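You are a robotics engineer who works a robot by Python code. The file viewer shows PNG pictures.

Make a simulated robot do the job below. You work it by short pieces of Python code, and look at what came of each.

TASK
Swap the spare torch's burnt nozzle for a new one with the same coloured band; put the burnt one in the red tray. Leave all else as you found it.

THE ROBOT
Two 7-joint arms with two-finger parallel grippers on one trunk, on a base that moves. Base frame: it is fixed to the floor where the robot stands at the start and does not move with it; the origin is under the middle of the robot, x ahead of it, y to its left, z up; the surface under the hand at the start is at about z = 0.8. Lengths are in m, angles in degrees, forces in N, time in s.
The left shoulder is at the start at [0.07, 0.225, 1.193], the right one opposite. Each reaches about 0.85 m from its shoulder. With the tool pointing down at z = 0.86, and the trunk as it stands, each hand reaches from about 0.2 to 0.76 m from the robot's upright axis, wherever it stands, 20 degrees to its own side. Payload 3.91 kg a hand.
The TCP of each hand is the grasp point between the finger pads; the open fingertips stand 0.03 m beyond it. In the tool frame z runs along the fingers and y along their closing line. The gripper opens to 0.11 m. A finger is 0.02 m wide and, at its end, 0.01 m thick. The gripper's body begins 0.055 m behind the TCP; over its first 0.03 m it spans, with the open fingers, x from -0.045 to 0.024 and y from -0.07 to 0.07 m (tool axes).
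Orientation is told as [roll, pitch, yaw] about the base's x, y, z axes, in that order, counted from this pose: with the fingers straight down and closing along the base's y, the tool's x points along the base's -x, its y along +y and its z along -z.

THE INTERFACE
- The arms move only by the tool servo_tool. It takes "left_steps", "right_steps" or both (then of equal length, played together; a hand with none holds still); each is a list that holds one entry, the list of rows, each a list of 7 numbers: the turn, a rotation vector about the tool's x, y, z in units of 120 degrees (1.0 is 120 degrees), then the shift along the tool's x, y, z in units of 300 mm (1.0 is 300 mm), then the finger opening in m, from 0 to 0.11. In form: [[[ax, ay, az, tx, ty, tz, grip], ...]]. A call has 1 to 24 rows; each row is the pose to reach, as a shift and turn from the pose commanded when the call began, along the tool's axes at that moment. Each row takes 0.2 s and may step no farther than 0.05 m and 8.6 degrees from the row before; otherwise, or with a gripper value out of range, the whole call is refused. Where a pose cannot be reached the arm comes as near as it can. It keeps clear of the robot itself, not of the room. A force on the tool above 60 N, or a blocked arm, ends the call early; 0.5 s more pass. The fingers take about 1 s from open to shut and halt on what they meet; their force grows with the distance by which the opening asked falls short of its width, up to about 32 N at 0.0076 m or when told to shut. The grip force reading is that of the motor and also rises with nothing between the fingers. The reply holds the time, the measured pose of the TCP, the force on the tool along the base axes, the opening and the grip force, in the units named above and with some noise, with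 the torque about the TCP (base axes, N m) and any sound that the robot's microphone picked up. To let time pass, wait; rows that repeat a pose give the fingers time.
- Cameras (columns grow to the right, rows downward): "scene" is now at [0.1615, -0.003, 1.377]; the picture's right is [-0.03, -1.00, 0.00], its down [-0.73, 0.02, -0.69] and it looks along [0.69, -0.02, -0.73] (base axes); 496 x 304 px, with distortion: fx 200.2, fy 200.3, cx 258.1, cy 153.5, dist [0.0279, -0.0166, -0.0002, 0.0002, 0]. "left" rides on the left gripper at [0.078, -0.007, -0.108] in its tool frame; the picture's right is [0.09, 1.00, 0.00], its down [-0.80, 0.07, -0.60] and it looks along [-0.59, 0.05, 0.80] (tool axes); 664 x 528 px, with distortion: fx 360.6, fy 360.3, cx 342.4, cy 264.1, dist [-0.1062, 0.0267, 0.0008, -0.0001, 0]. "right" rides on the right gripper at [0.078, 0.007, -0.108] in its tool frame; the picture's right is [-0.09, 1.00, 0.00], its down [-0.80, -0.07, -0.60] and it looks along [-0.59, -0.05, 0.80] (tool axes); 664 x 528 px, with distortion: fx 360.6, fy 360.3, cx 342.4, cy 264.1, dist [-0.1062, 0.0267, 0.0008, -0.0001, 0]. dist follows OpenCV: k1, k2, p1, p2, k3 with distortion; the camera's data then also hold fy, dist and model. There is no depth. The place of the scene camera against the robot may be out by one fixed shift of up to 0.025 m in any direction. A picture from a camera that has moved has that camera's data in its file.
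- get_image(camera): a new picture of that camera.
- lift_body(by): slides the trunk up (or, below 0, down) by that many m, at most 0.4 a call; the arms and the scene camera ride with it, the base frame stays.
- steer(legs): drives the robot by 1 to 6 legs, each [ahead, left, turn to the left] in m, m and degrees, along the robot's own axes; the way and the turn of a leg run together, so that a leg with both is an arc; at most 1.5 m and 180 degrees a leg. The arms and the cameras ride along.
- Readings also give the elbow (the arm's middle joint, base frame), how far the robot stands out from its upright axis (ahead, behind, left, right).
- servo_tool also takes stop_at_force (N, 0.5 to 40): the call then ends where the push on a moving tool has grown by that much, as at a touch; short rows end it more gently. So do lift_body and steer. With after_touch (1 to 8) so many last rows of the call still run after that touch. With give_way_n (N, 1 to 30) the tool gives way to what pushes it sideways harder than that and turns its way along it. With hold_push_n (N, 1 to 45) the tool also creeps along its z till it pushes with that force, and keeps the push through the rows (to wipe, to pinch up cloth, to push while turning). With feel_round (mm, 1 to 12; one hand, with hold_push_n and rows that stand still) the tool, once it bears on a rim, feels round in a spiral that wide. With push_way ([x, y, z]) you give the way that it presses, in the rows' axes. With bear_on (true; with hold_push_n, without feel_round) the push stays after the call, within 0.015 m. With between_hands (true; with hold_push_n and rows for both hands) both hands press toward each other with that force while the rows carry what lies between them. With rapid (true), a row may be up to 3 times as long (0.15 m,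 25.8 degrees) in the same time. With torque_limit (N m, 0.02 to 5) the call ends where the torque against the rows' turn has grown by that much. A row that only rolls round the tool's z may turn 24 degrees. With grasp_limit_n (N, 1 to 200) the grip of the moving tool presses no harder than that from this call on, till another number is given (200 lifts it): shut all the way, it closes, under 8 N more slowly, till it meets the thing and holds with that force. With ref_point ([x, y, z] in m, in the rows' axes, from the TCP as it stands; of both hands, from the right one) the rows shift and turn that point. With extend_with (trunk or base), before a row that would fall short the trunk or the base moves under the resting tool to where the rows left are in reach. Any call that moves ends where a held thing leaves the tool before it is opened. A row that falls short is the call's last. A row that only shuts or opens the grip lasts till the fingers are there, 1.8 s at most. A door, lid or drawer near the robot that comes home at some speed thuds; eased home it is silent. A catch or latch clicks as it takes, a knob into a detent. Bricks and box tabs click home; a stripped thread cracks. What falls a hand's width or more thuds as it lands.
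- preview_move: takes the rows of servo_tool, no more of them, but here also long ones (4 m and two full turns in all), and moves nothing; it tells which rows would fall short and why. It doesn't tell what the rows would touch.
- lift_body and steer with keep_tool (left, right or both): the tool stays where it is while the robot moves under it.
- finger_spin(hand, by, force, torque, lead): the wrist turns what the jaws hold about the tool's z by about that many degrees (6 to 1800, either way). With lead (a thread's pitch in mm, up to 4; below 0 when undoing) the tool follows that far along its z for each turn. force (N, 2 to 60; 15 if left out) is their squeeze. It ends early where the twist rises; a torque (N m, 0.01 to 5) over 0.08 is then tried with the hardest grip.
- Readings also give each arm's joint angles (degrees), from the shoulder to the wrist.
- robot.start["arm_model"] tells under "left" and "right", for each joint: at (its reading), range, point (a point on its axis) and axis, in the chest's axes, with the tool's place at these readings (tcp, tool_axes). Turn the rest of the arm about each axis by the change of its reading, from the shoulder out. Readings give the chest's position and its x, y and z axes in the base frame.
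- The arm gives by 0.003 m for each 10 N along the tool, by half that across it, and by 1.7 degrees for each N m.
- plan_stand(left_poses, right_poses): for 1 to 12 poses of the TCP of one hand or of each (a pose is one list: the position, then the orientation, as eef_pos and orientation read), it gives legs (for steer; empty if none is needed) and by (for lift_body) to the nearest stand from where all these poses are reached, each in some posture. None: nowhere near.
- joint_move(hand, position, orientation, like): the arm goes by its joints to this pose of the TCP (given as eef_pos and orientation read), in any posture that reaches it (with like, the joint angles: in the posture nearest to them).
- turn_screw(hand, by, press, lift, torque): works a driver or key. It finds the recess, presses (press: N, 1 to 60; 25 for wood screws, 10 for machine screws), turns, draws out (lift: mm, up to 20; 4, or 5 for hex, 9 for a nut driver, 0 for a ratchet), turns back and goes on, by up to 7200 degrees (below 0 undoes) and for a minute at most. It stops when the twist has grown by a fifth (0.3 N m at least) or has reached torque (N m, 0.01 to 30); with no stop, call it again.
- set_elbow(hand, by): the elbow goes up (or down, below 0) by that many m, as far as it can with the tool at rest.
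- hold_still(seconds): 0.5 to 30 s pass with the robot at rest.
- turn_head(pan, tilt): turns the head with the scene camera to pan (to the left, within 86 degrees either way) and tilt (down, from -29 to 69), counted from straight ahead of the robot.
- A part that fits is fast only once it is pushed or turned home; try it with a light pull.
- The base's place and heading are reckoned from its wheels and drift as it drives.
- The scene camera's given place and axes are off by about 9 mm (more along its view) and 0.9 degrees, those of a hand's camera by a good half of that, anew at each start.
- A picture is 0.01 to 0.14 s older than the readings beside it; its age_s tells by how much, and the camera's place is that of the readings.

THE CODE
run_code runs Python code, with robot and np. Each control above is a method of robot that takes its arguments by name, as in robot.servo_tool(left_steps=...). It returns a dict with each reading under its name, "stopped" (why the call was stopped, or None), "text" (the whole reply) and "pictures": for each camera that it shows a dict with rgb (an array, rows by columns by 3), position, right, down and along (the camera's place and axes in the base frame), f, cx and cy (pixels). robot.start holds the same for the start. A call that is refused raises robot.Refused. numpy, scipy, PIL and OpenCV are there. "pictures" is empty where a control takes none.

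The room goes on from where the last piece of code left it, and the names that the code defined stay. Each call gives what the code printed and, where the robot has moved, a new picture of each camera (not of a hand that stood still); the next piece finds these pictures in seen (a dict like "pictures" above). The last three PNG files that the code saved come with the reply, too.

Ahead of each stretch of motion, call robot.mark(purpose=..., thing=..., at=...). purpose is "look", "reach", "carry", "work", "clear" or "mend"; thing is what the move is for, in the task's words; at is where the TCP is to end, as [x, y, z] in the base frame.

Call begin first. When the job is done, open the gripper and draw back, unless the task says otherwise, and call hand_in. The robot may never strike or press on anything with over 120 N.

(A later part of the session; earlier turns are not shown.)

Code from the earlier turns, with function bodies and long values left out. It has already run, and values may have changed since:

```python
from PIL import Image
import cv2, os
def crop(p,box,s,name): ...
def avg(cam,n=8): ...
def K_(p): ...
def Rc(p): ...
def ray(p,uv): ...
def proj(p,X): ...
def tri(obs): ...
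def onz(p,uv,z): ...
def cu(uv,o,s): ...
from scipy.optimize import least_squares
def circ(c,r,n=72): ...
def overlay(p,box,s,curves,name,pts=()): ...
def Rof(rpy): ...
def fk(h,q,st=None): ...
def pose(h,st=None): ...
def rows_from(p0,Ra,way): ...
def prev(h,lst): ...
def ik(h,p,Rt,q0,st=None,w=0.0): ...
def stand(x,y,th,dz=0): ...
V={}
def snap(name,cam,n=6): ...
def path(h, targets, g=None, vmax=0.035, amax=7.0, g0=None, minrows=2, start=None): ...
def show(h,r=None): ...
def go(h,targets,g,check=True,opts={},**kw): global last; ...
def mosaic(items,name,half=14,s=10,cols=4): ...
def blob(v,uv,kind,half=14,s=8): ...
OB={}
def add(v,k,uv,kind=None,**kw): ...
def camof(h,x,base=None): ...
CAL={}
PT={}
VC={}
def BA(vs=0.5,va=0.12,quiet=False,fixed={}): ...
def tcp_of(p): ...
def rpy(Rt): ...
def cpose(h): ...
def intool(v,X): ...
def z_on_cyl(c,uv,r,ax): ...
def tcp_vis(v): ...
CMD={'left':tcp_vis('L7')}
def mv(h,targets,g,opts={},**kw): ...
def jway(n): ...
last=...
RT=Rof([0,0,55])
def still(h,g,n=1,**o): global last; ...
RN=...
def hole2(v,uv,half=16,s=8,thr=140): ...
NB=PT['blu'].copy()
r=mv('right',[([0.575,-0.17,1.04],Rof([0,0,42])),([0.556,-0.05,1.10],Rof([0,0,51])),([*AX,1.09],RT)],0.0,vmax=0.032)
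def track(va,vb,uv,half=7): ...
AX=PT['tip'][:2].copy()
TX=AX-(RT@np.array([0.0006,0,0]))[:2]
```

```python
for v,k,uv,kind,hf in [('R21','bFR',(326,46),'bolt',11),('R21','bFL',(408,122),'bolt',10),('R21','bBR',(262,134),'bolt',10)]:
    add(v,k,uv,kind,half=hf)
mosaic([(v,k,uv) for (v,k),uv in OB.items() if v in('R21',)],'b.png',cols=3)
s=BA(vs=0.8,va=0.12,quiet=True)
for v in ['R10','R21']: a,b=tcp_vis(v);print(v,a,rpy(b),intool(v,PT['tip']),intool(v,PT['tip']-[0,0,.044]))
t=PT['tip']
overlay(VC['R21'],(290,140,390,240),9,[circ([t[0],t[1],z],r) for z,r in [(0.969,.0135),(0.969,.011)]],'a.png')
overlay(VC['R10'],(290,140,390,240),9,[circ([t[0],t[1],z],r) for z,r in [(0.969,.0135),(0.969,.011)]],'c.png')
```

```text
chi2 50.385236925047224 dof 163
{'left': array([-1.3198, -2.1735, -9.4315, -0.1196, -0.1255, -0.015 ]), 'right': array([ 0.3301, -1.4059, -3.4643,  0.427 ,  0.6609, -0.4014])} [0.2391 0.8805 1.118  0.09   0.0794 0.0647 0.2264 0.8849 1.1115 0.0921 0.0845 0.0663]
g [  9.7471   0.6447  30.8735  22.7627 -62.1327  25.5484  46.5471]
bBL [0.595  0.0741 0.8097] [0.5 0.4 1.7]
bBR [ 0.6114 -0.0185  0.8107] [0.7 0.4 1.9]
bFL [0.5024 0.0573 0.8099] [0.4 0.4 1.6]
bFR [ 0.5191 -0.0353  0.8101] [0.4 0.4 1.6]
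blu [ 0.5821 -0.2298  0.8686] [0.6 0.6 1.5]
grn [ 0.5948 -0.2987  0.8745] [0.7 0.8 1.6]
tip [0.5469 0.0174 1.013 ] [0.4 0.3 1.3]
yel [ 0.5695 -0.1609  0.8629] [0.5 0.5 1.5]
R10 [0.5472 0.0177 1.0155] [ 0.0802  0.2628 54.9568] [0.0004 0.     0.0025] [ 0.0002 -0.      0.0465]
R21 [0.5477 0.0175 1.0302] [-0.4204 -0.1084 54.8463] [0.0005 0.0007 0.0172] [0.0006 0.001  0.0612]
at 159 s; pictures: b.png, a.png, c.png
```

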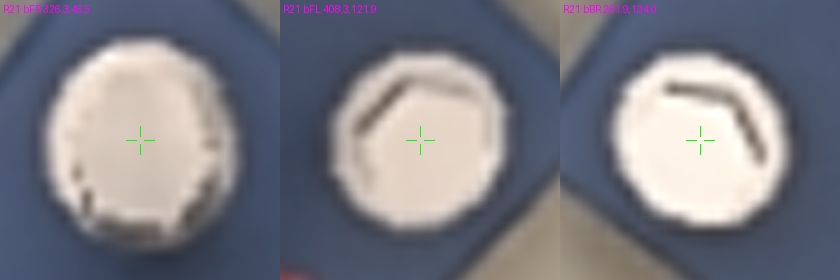

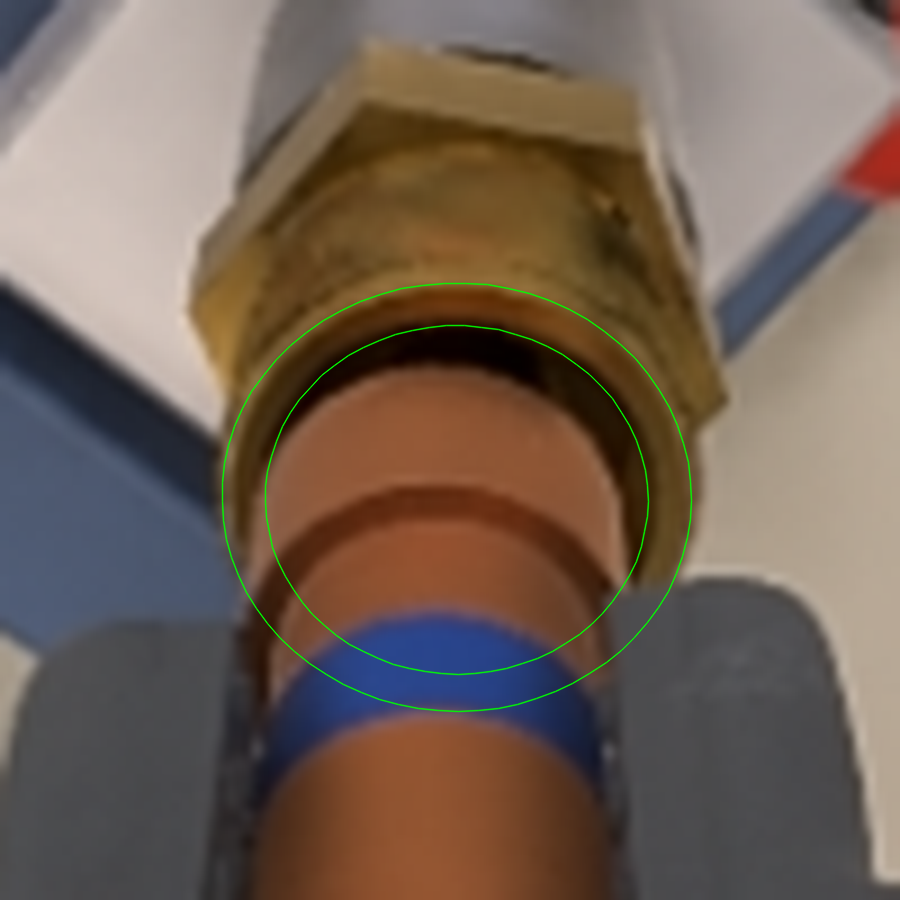

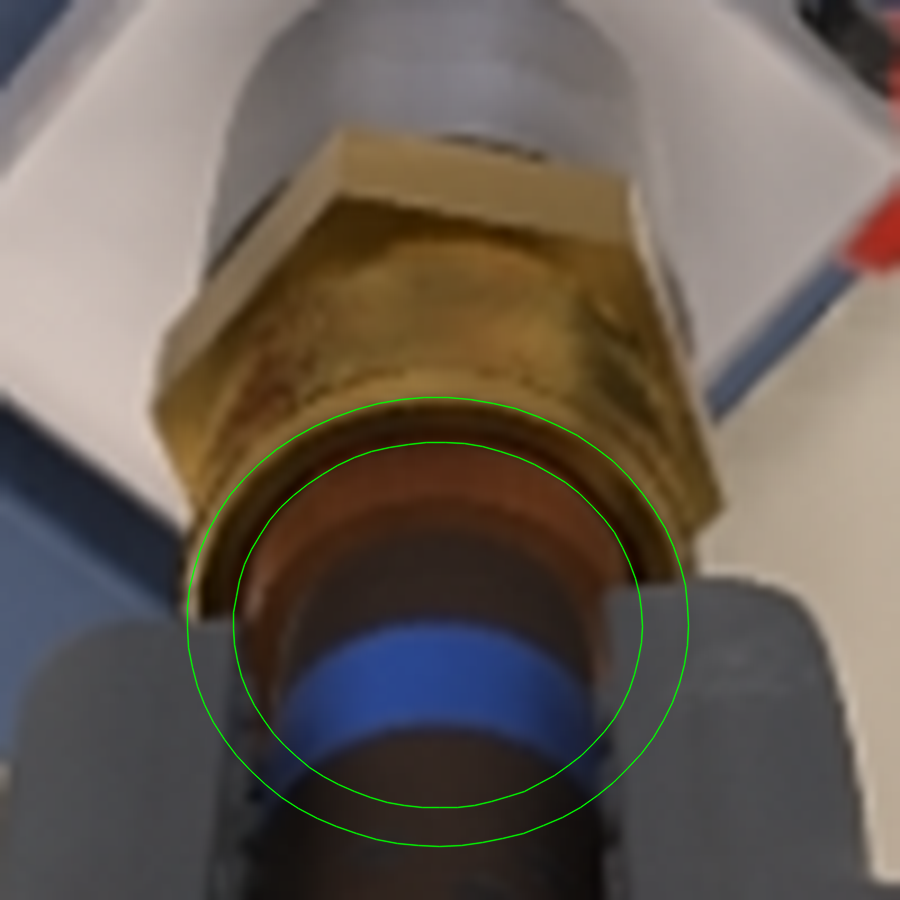

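```python
TX2=TX+(RT@np.array([0,0.0009,0]))[:2]
robot.mark(purpose='work',thing="new nozzle with the blue band",at=[*TX2,1.015])
mv('right',[([*TX2,1.029],RT),([*TX2,1.011],RT)],0.0,vmax=0.002,opts=dict(stop_at_force=4))
snap('R22','right');crop(V['R22'],(260,130,420,330),5,'a.png')
```

```text
t 161.4 stopped: stopped in row 12 (right hand): the force on the tool changed by as much as was asked; the commanded pose now lies on the row's line, as far along as the tool got | right [0.5473, 0.0184, 1.0146] [-0.3, 0.0, 54.9] F [-0.7, 0.1, -0.1] T [-0.02, -0.01, -0.02] w 0.0165 18.3 q [132.1, 26.2, -124.1, 111.2, -64.3, 29.4, 125.3]
    right joints allow a turn about the tool's z of [50.0, -300.0]
    stopped in row 12 (right hand) the force on the tool changed by as much as was asked; the commanded pose now lies on the row's line, as far along as the tool got
!! stopped, CMD unsure
at 161 s; pictures: scene, right, a.png
```

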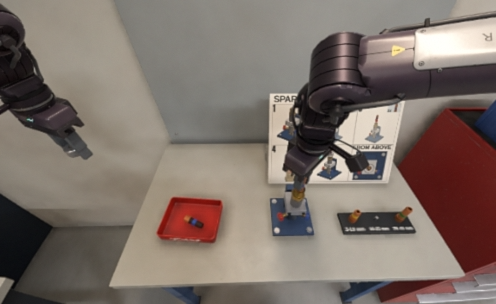

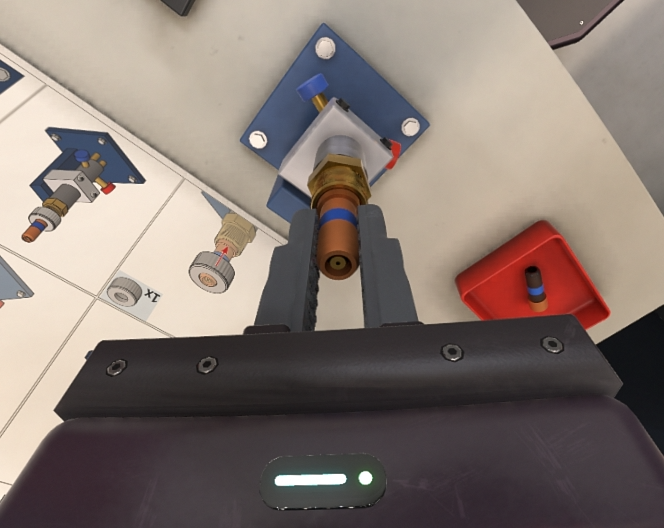

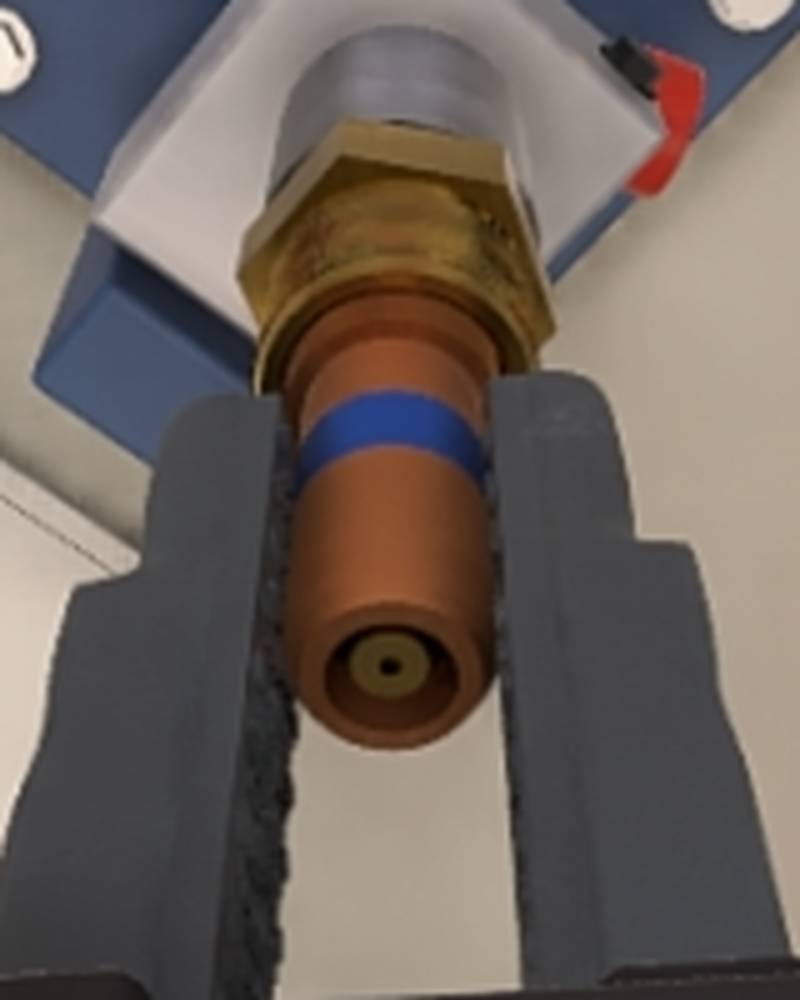

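```python
CMD['right']=(np.array([*TX2,1.015]),RT)
RP_=np.array([0.535,-0.225,1.07])
robot.mark(purpose='clear',thing="new nozzle with the blue band",at=list(RP_))
still('right',0.04)
snap('R23','right');crop(V['R23'],(260,130,420,330),5,'a.png')
r=mv('right',[([*TX2,1.075],RT),([0.544,-0.04,1.085],Rof([0,0,49])),(RP_,Rof([0,0,25]))],0.04,vmax=0.03)
assert r and not r['stopped']
snap('R24','right')
robot.mark(purpose='carry',thing="spare torch's nut",at=[*AX,0.988])
RL=Rof([0,0,-10])
r=mv('left',[([0.545,0.07,1.065],RL),([*AX,1.06],RL)],0.0,vmax=0.04)
snap('L10','left');crop(V['L10'],(240,110,440,320),5,'b.png')
snap('R25','right');Image.fromarray(V['R25']['rgb']).save('c.png')
```

```text
t 162.2 stopped: None | right [0.5467, 0.018, 1.0136] [-0.3, 0.1, 54.9] F [-0.5, 0.9, 0.0] T [-0.02, -0.02, 0.02] w 0.0404 0.1 q [132.0, 26.0, -124.2, 111.1, -64.3, 29.4, 125.3]
    left_mean force [0.11, 0.26, -0.56]
    right_mean force [0.48, -0.14, 0.26]
    right joints allow a turn about the tool's z of [50.0, -300.0]
NOT RUN right hand would fall short: row 11, 12 (row 11: joint 3, 5 at its end (1 is at the shoulder); short by 0.004 m and 0.0 degrees; another posture of the arm reaches the last pose; with extend_with the robot looks for a place from which the rows are in reach)
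Traceback (most recent call last):
  File "code46", line 8, in <module>
    assert r and not r['stopped']
           ^^^^^^^^^^^^^^^^^^^^^^
AssertionError
at 162 s; pictures: scene, right, a.png
```

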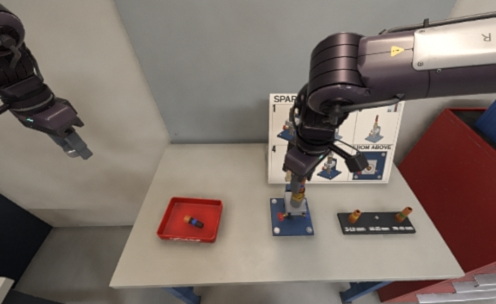

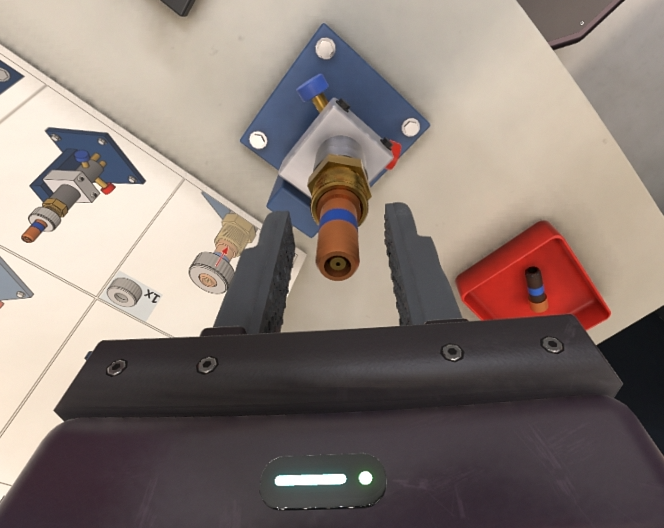

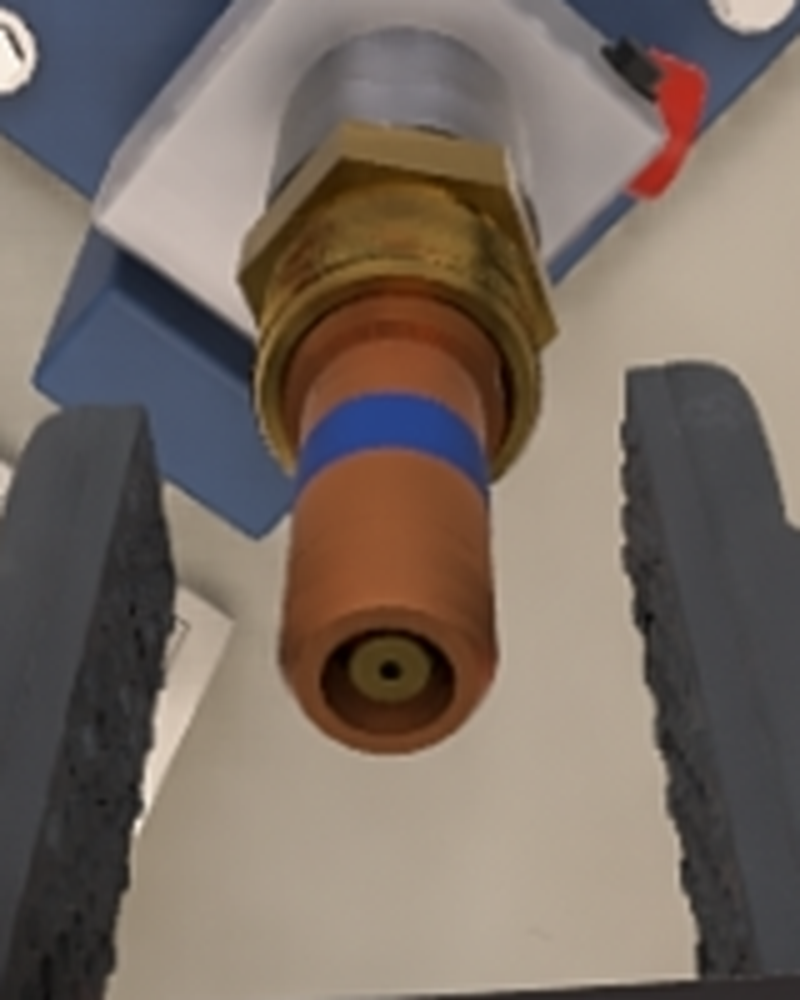

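```python
RP_=np.array([0.54,-0.215,1.07])
robot.mark(purpose='clear',thing="new nozzle with the blue band",at=list(RP_))
r=mv('right',[([*TX2,1.075],RT),([0.544,-0.04,1.085],Rof([2,-2,49])),(RP_,Rof([10,-10,30]))],0.04,vmax=0.03)
assert r and not r['stopped']
snap('R24','right')
robot.mark(purpose='carry',thing="spare torch's nut",at=[*AX,0.988])
RL=Rof([0,0,-10])
r=mv('left',[([0.545,0.07,1.065],RL),([*AX,1.06],RL)],0.0,vmax=0.04)
snap('L10','left');crop(V['L10'],(240,110,440,320),5,'b.png')
snap('R25','right')
```

```text
NOT RUN right hand would fall short: row 11 (row 11: joint 3, 5 at its end (1 is at the shoulder); short by 0.008 m and 1.0 degrees; another posture of the arm reaches the last pose; with extend_with the robot looks for a place from which the rows are in reach)
Traceback (most recent call last):
  File "code47", line 5, in <module>
    assert r and not r['stopped']
           ^^^^^^^^^^^^^^^^^^^^^^
AssertionError
at 162 s; pictures: scene
```

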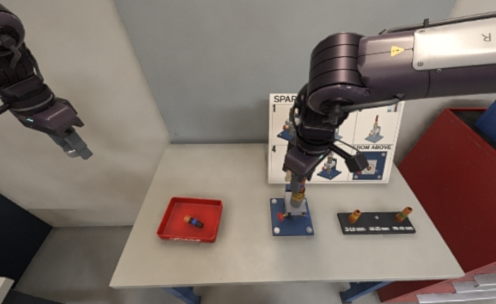

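```python
cm=camof('right',CAL['right'])
for p_,o in [([0.57,-0.215,1.06],[0,0,35]),([0.58,-0.215,1.06],[0,-12,55]),([0.57,-0.215,1.05],[0,-15,60]),([0.59,-0.22,1.05],[0,-10,60])]:
    Rw=Rof(o)
    rows=path('right',[([*TX2,1.075],RT),([0.553,-0.04,1.085],RT),(p_,Rw)],0.04,vmax=0.03,start=CMD['right'])
    print(p_,o,robot.preview_move(right_steps=[rows])['text'][:90],proj(cm,[Rw.T@(np.array([*AX,z])-p_) for z in (0.96,1.015)]).round().tolist())
```

```text
[0.57, -0.215, 1.06] [0, 0, 35] every row is in reach [[601.0, 291.0], [645.0, 342.0]]
[0.58, -0.215, 1.06] [0, -12, 55] every row is in reach [[525.0, 297.0], [547.0, 350.0]]
[0.57, -0.215, 1.05] [0, -15, 60] every row is in reach [[496.0, 307.0], [513.0, 362.0]]
[0.59, -0.22, 1.05] [0, -10, 60] every row is in reach [[521.0, 322.0], [543.0, 376.0]]
at 162 s; pictures: scene
```

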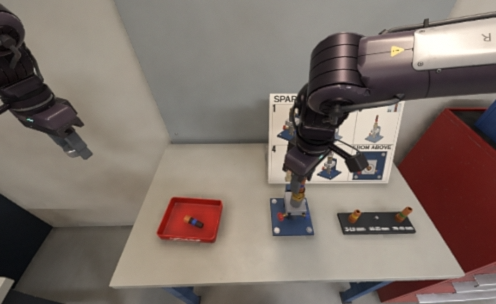

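```python
for p_,o in [([0.585,-0.21,1.06],[0,-20,55]),([0.58,-0.215,1.06],[0,-12,55])]:
    robot.mark(purpose='clear',thing="new nozzle with the blue band",at=p_)
    r=mv('right',[([*TX2,1.075],RT),([0.553,-0.04,1.085],RT),(p_,Rof(o))],0.04,vmax=0.03)
    if r: break
assert r and not r['stopped']
snap('R24','right')
robot.mark(purpose='carry',thing="spare torch's nut",at=[*AX,0.988])
RL=Rof([0,0,-10])
r=mv('left',[([0.545,0.07,1.065],RL),([*AX,1.06],RL)],0.0,vmax=0.04)
snap('L10','left');crop(V['L10'],(240,110,440,320),5,'b.png')
snap('R25','right')
```

```text
t 165.6 stopped: None | right [0.5843, -0.2108, 1.06] [-0.4, -19.8, 55.3] F [0.5, -1.3, 0.1] T [0.04, 0.02, -0.03] w 0.0404 0.0 q [146.8, 79.3, -128.7, 114.0, -82.1, 19.3, 80.2]
    right joints allow a turn about the tool's z of [90.0, -250.0]
t 169.9 stopped: None | left [0.5452, 0.0185, 1.0629] [0.1, -0.2, -10.3] F [0.4, 0.7, -0.9] T [0.01, 0.0, 0.01] w 0.0374 18.5 q [127.3, -8.4, -109.5, 79.4, -71.8, 40.4, 158.0]
    left joints allow a turn about the tool's z of [110.0, -20.0]
at 170 s; pictures: scene, right, left, b.png
```

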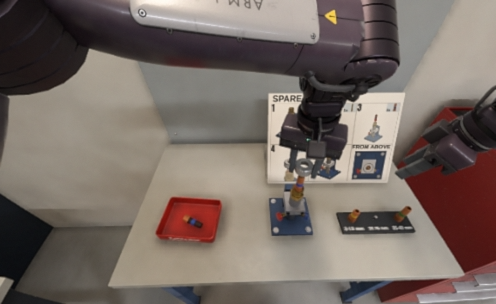

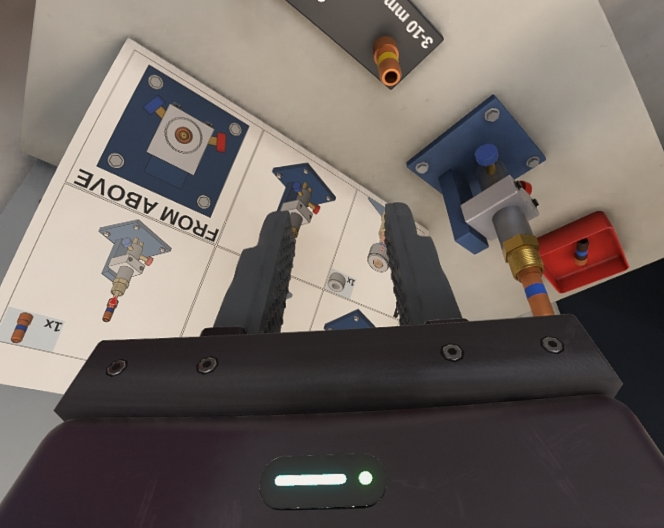

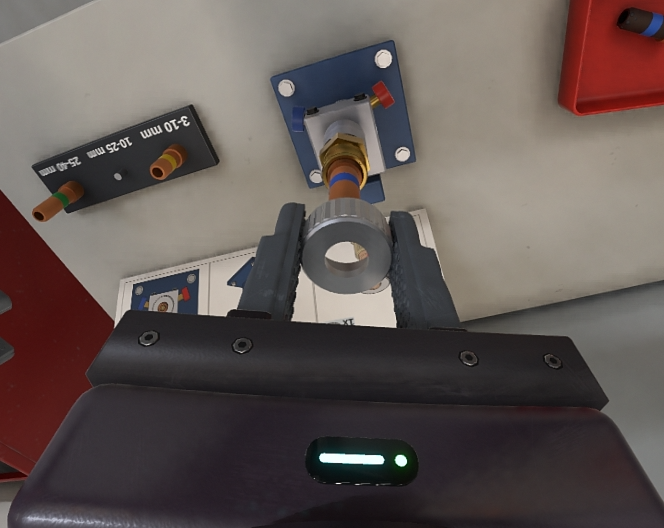

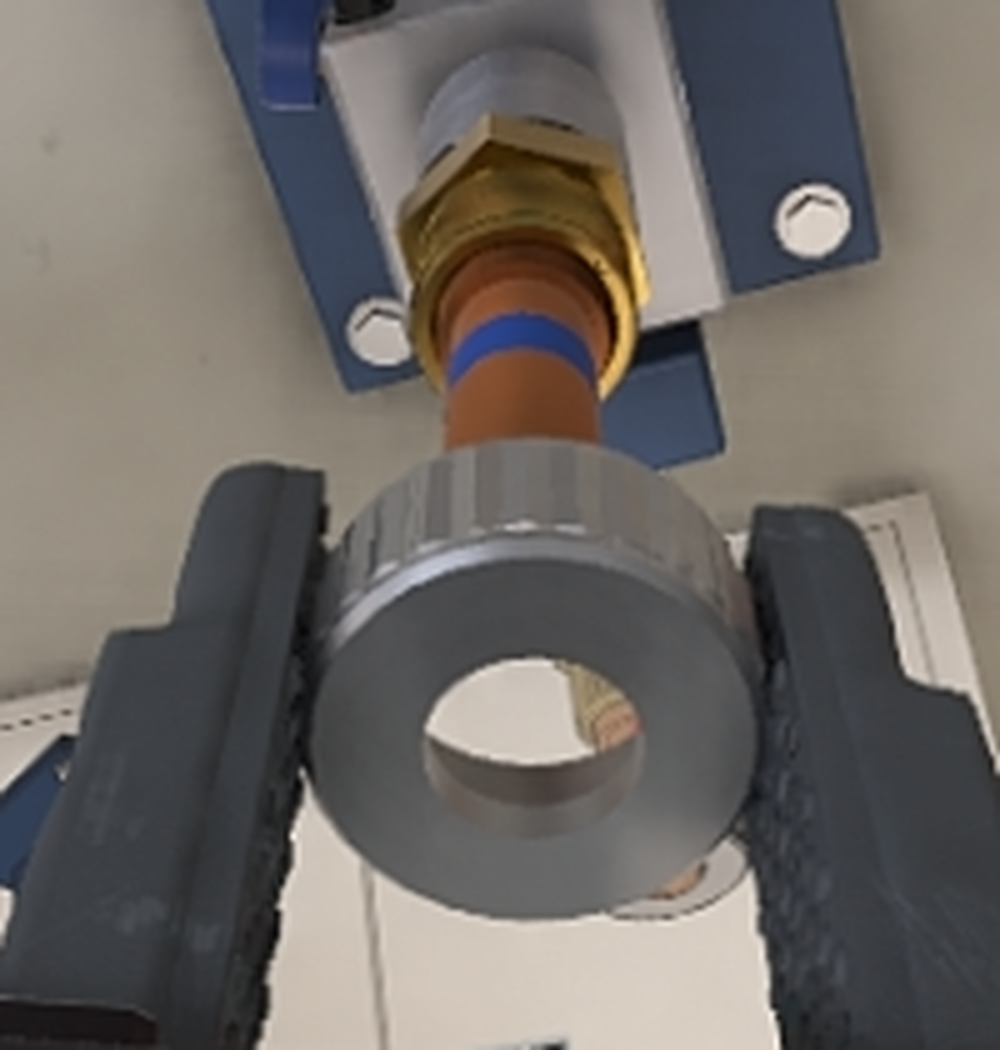

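```python
for v,k,uv,kind,hf in [('L10','bFR',(286,88),'bolt',11),('L10','bFL',(383,59),'bolt',11),('L10','bBL',(402,154),'bolt',9),('L10','yel',(157,173),'hole',12)]:
    add(v,k,uv,kind,half=hf)
add('L10','bBR',cu((381,332),(240,110),5))
mosaic([(v,k,uv) for (v,k),uv in OB.items() if v in('L10',)],'b.png',cols=5)
s=BA(vs=0.8,va=0.12,quiet=True)
t=PT['tip']
for v in ['L6','L7','L8','L10']: a,b=tcp_vis(v);print(v,a,rpy(b),intool(v,t),intool(v,t-[0,0,.035]))
cm=camof('left',CAL['left']);cm['rgb']=V['L10']['rgb']
c0=intool('L7',[t[0],t[1],0.988])
overlay(cm,(290,185,405,300),8,[circ([c0[0],c0[1],c0[2]+z],r) for z,r in [(0,.0088),(0,.018),(.0162,.02)]],'a.png')
```

```text
chi2 53.48870662737328 dof 173
{'left': array([-1.3262, -2.1729, -9.4147, -0.1361, -0.1248, -0.0198]), 'right': array([ 0.3365, -1.3652, -3.4449,  0.4351,  0.6599, -0.3978])} [0.2376 0.88   1.1169 0.0889 0.0786 0.0641 0.2251 0.8843 1.1107 0.0918 0.0839 0.0659]
g [  9.7051   0.6453  30.8709  22.7234 -62.1292  25.5515  46.5527]
bBL [0.5949 0.0741 0.8098] [0.5 0.4 1.7]
bBR [ 0.6111 -0.0186  0.811 ] [0.6 0.4 1.8]
bFL [0.5023 0.0573 0.81  ] [0.4 0.4 1.6]
bFR [ 0.5191 -0.0353  0.8101] [0.4 0.4 1.6]
blu [ 0.5821 -0.2298  0.8687] [0.6 0.6 1.5]
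grn [ 0.5947 -0.2987  0.8746] [0.7 0.8 1.6]
tip [0.5469 0.0174 1.013 ] [0.3 0.3 1.3]
yel [ 0.5694 -0.1609  0.863 ] [0.5 0.5 1.5]
L6 [0.5476 0.0172 0.9885] [ 0.2093 -0.0958 -9.3072] [ 0.0007  0.0002 -0.0245] [0.0007 0.0001 0.0105]
L7 [0.5478 0.0175 0.9922] [  0.0438  -0.1465 -10.2962] [ 0.0008 -0.0002 -0.0208] [ 0.0009 -0.0003  0.0142]
L8 [0.5478 0.0174 1.0585] [  0.0015  -0.0861 -10.3262] [ 0.001  -0.0002  0.0456] [ 0.001  -0.0002  0.0806]
L10 [0.5449 0.0182 1.0623] [  0.043   -0.2654 -10.3026] [-0.0019 -0.0004  0.0494] [-0.0017 -0.0005  0.0844]
at 170 s; pictures: b.png, a.png
```

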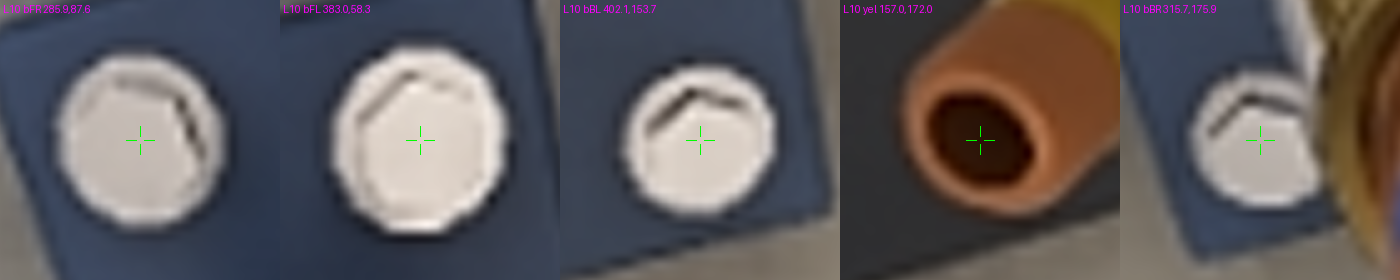

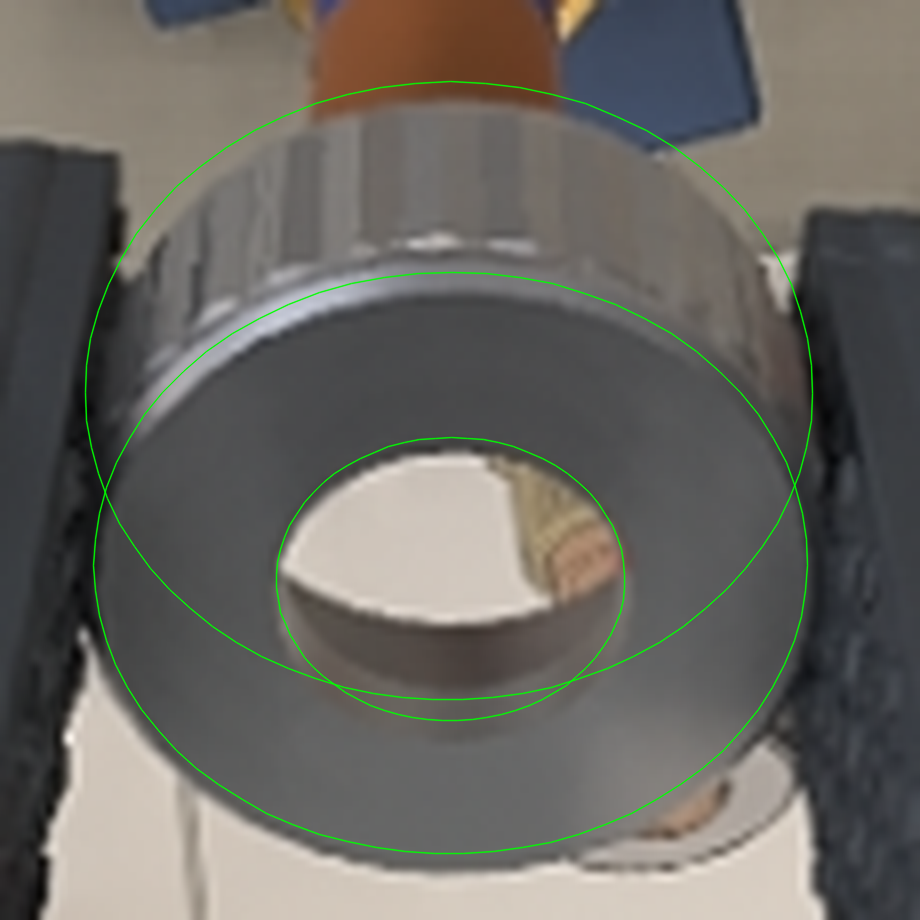

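```python
robot.mark(purpose='carry',thing="spare torch's nut",at=[0.5476,0.0174,0.987])
mv('left',[([0.5485,0.0172,1.048],RL),([0.5485,0.0172,1.027],RL)],0.0,vmax=0.008)
def look_left(name,names=('bFR','bFL','bBL','yel')):
    snap(name,'left');c=camof('left',CAL['left'],V[name])
    for k in names:
        uv=proj(c,PT[k])[0]
        add(name,k,uv,'hole' if k=='yel' else 'bolt',half={'bFR':12,'bFL':13,'bBL':10,'yel':12}[k])
    mosaic([(v,k,uv) for (v,k),uv in OB.items() if v==name],'b.png',cols=5)
    c0=c
    def f(x):
        cc=camof('left',CAL['left']+x,V[name])
        return np.r_[np.concatenate([(proj(cc,PT[k])[0]-OB[(name,k)])/.3 for k in names]),x/[.8,.8,.8,.12,.12,.12]]
    s=least_squares(f,np.zeros(6));VC[name]=camof('left',CAL['left']+s.x,V[name])
    a,b=tcp_vis(name);print(name,'chi2',round(2*s.cost,1),a,rpy(b),'axis in tool',intool(name,PT['tip']),intool(name,PT['tip']-[0,0,.04]))
look_left('L11');crop(V['L11'],(240,110,440,320),5,'a.png')
```

```text
t 171.3 stopped: None | left [0.5463, 0.0179, 1.0282] [0.1, -0.2, -10.4] F [0.0, 0.4, 0.5] T [0.03, -0.01, -0.03] w 0.0374 19.0 q [123.3, -8.5, -110.5, 80.4, -69.9, 36.2, 159.5]
    left joints allow a turn about the tool's z of [100.0, -20.0]
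L11 chi2 1.0 [0.5467 0.0185 1.0289] [ -0.0319  -0.2339 -10.3431] axis in tool [-0.0003 -0.0011  0.0159] [-0.0002 -0.0011  0.0559]
at 171 s; pictures: scene, left, b.png, a.png
```

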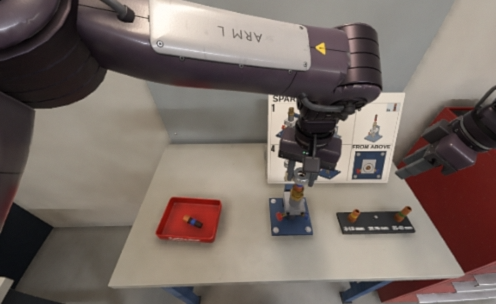

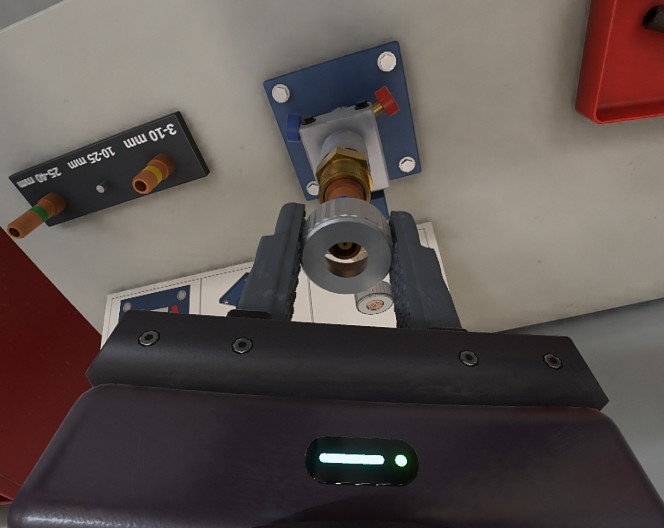

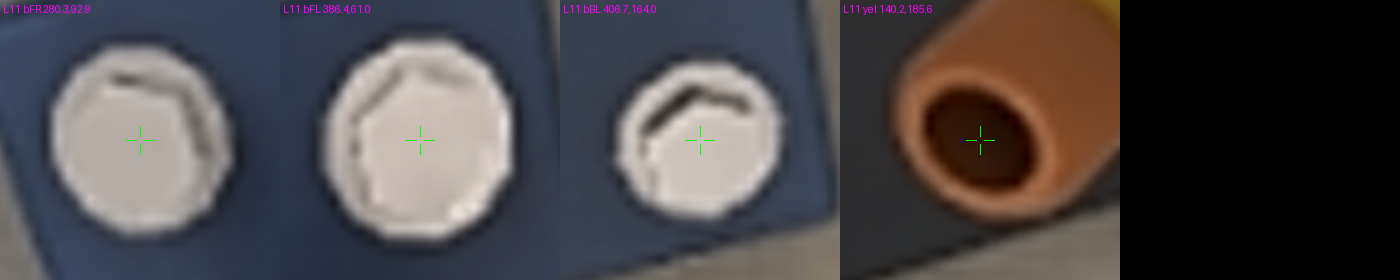

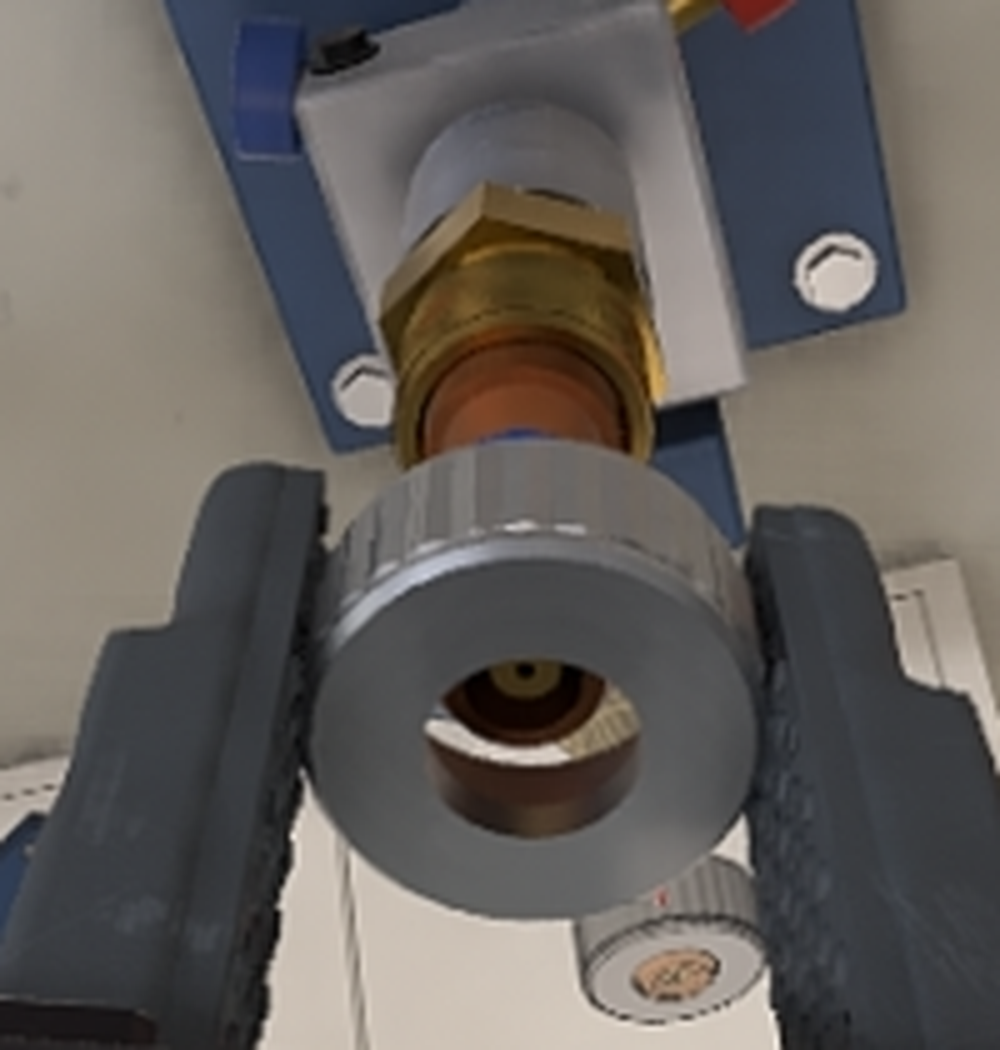

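```python
LX=np.array([0.5494,0.0163])
mv('left',[([*LX,1.023],RL),([*LX,0.980],RL)],0.0,vmax=0.003,opts=dict(stop_at_force=4))
look_left('L12');crop(V['L12'],(240,130,440,340),5,'a.png')
snap('R26','right');crop(V['R26'],(470,200,590,320),8,'c.png')
```

```text
t 175.1 stopped: stopped in row 16 (left hand): the force on the tool changed by as much as was asked; the commanded pose now lies on the row's line, as far along as the tool got | left [0.5469, 0.0174, 0.9873] [0.0, -0.1, -9.8] F [-0.9, 0.1, -1.9] T [0.02, 0.05, -0.03] w 0.0374 18.7 q [119.1, -9.3, -112.8, 81.1, -66.8, 32.2, 161.7]
    left joints allow a turn about the tool's z of [100.0, -20.0]
    stopped in row 16 (left hand) the force on the tool changed by as much as was asked; the commanded pose now lies on the row's line, as far along as the tool got
!! stopped, CMD unsure
L12 chi2 0.8 [0.5474 0.0174 0.9878] [ 0.1174  0.0482 -9.867 ] axis in tool [ 0.0005 -0.0001 -0.0252] [ 0.0005 -0.0001  0.0148]
at 175 s; pictures: scene, left, b.png, a.png, c.png
```

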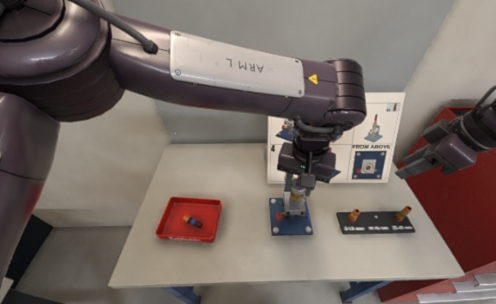

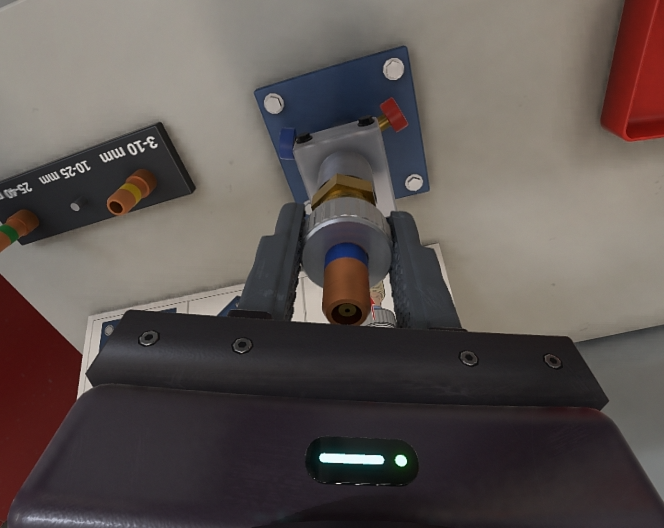

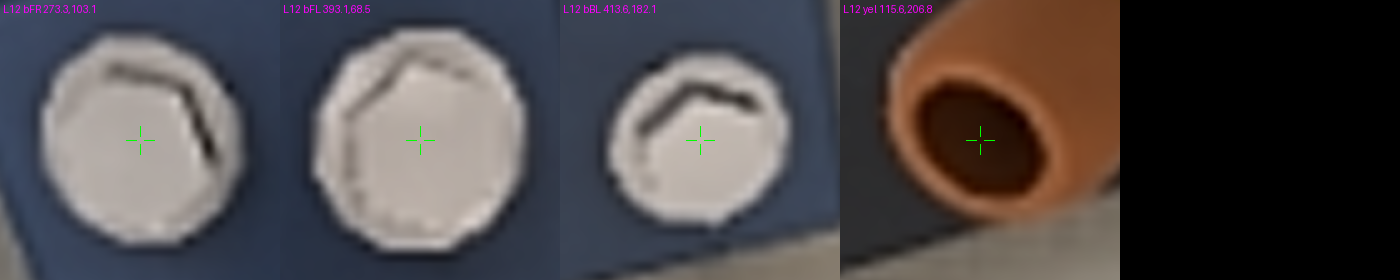

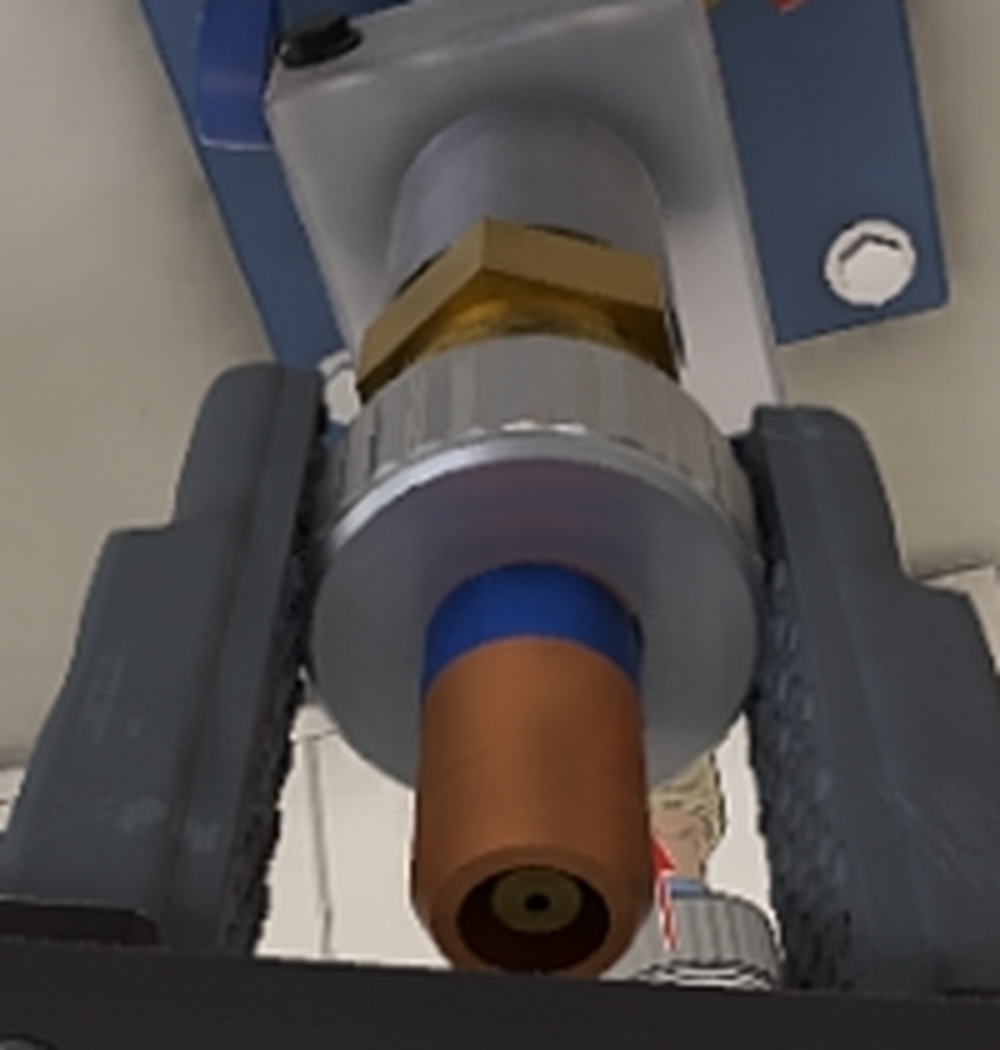

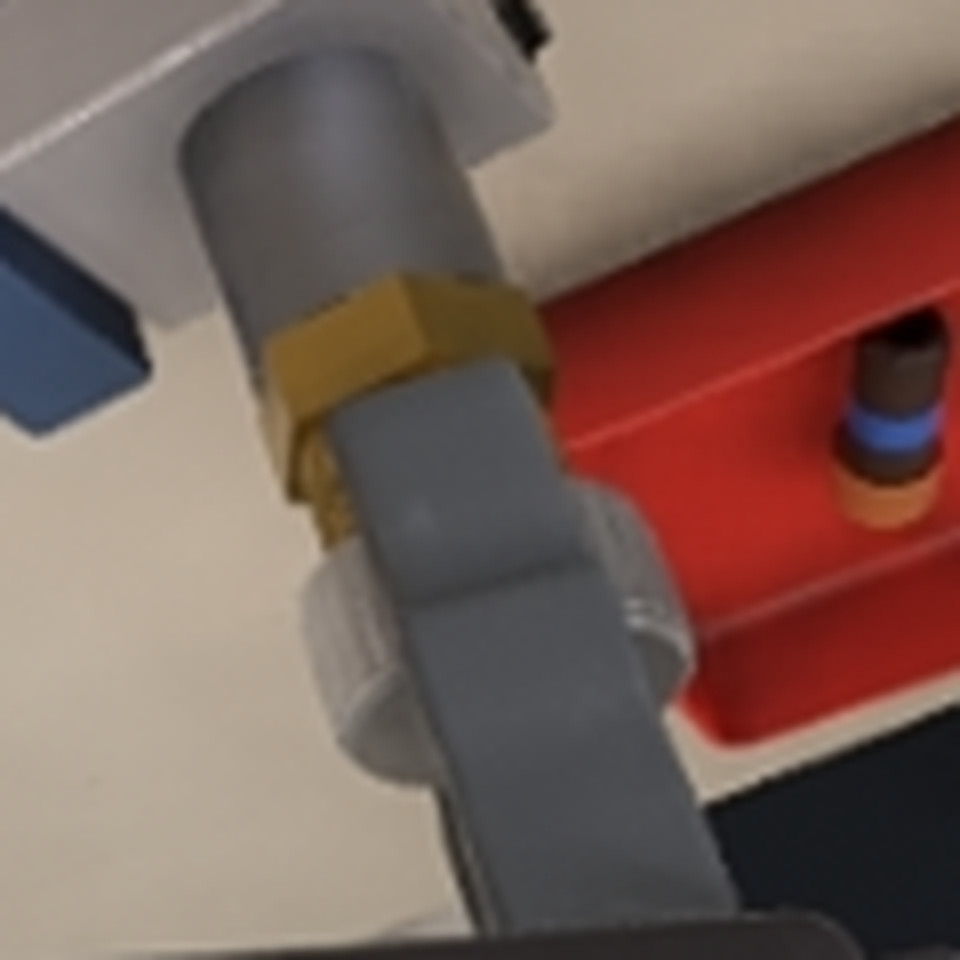

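```python
robot.mark(purpose='work',thing="spare torch's nut",at=[0.5474,0.0174,0.981])
last=robot.finger_spin(hand='left',by=1080,force=20,torque=0.25,lead=1.5)
print(last['text'])
snap('L13','left');crop(V['L13'],(240,130,440,340),5,'a.png')
snap('R27','right');crop(V['R27'],(470,200,590,320),8,'c.png')
```

```text
time_s: 233.8
left_eef_pos: [0.5456, 0.0185, 0.9867]
left_orientation: [0.1, 0.3, -90.4]
left_wrist_force: [-0.6, -0.3, -0.8]
left_mean force: [0.83, 0.47, -0.09]
left_wrist_torque: [-0.02, 0.03, 0.02]
left_width: 0.0573
left_gripper_force: 0.0
left_joint angles: [109.1, -7.2, -101.3, 77.3, -80.8, 21.1, 74.2]
left_elbow: [0.4044, 0.2755, 1.2819]
right_eef_pos: [0.5862, -0.2122, 1.06]
right_orientation: [-0.3, -19.9, 55.2]
right_wrist_force: [0.2, 0.0, -0.5]
right_mean force: [-0.32, 0.18, 0.05]
right_wrist_torque: [0.0, -0.02, 0.01]
right_width: 0.0404
right_gripper_force: 0.1
right_joint angles: [146.8, 79.1, -128.6, 114.1, -82.0, 19.3, 80.6]
right_elbow: [0.2954, -0.4386, 1.2446]
trunk travel left (down, up): [-0.686, 0.254]
robot x, y, heading: [0.0876, 0.0468, 9.8]
stands out: [0.505, 0.265, 0.284, 0.591]
chest position: [0.0933, 0.0483, 1.1902]
chest axes: [[0.9856, 0.1688, -0.0039], [-0.1688, 0.9856, 0.0024], [0.0042, -0.0017, 1.0]]
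head pan, tilt: [-1.7, 46.3]
fingers rolled: 740.0
strokes: 12
at 234 s; pictures: scene, left, a.png, c.png
```

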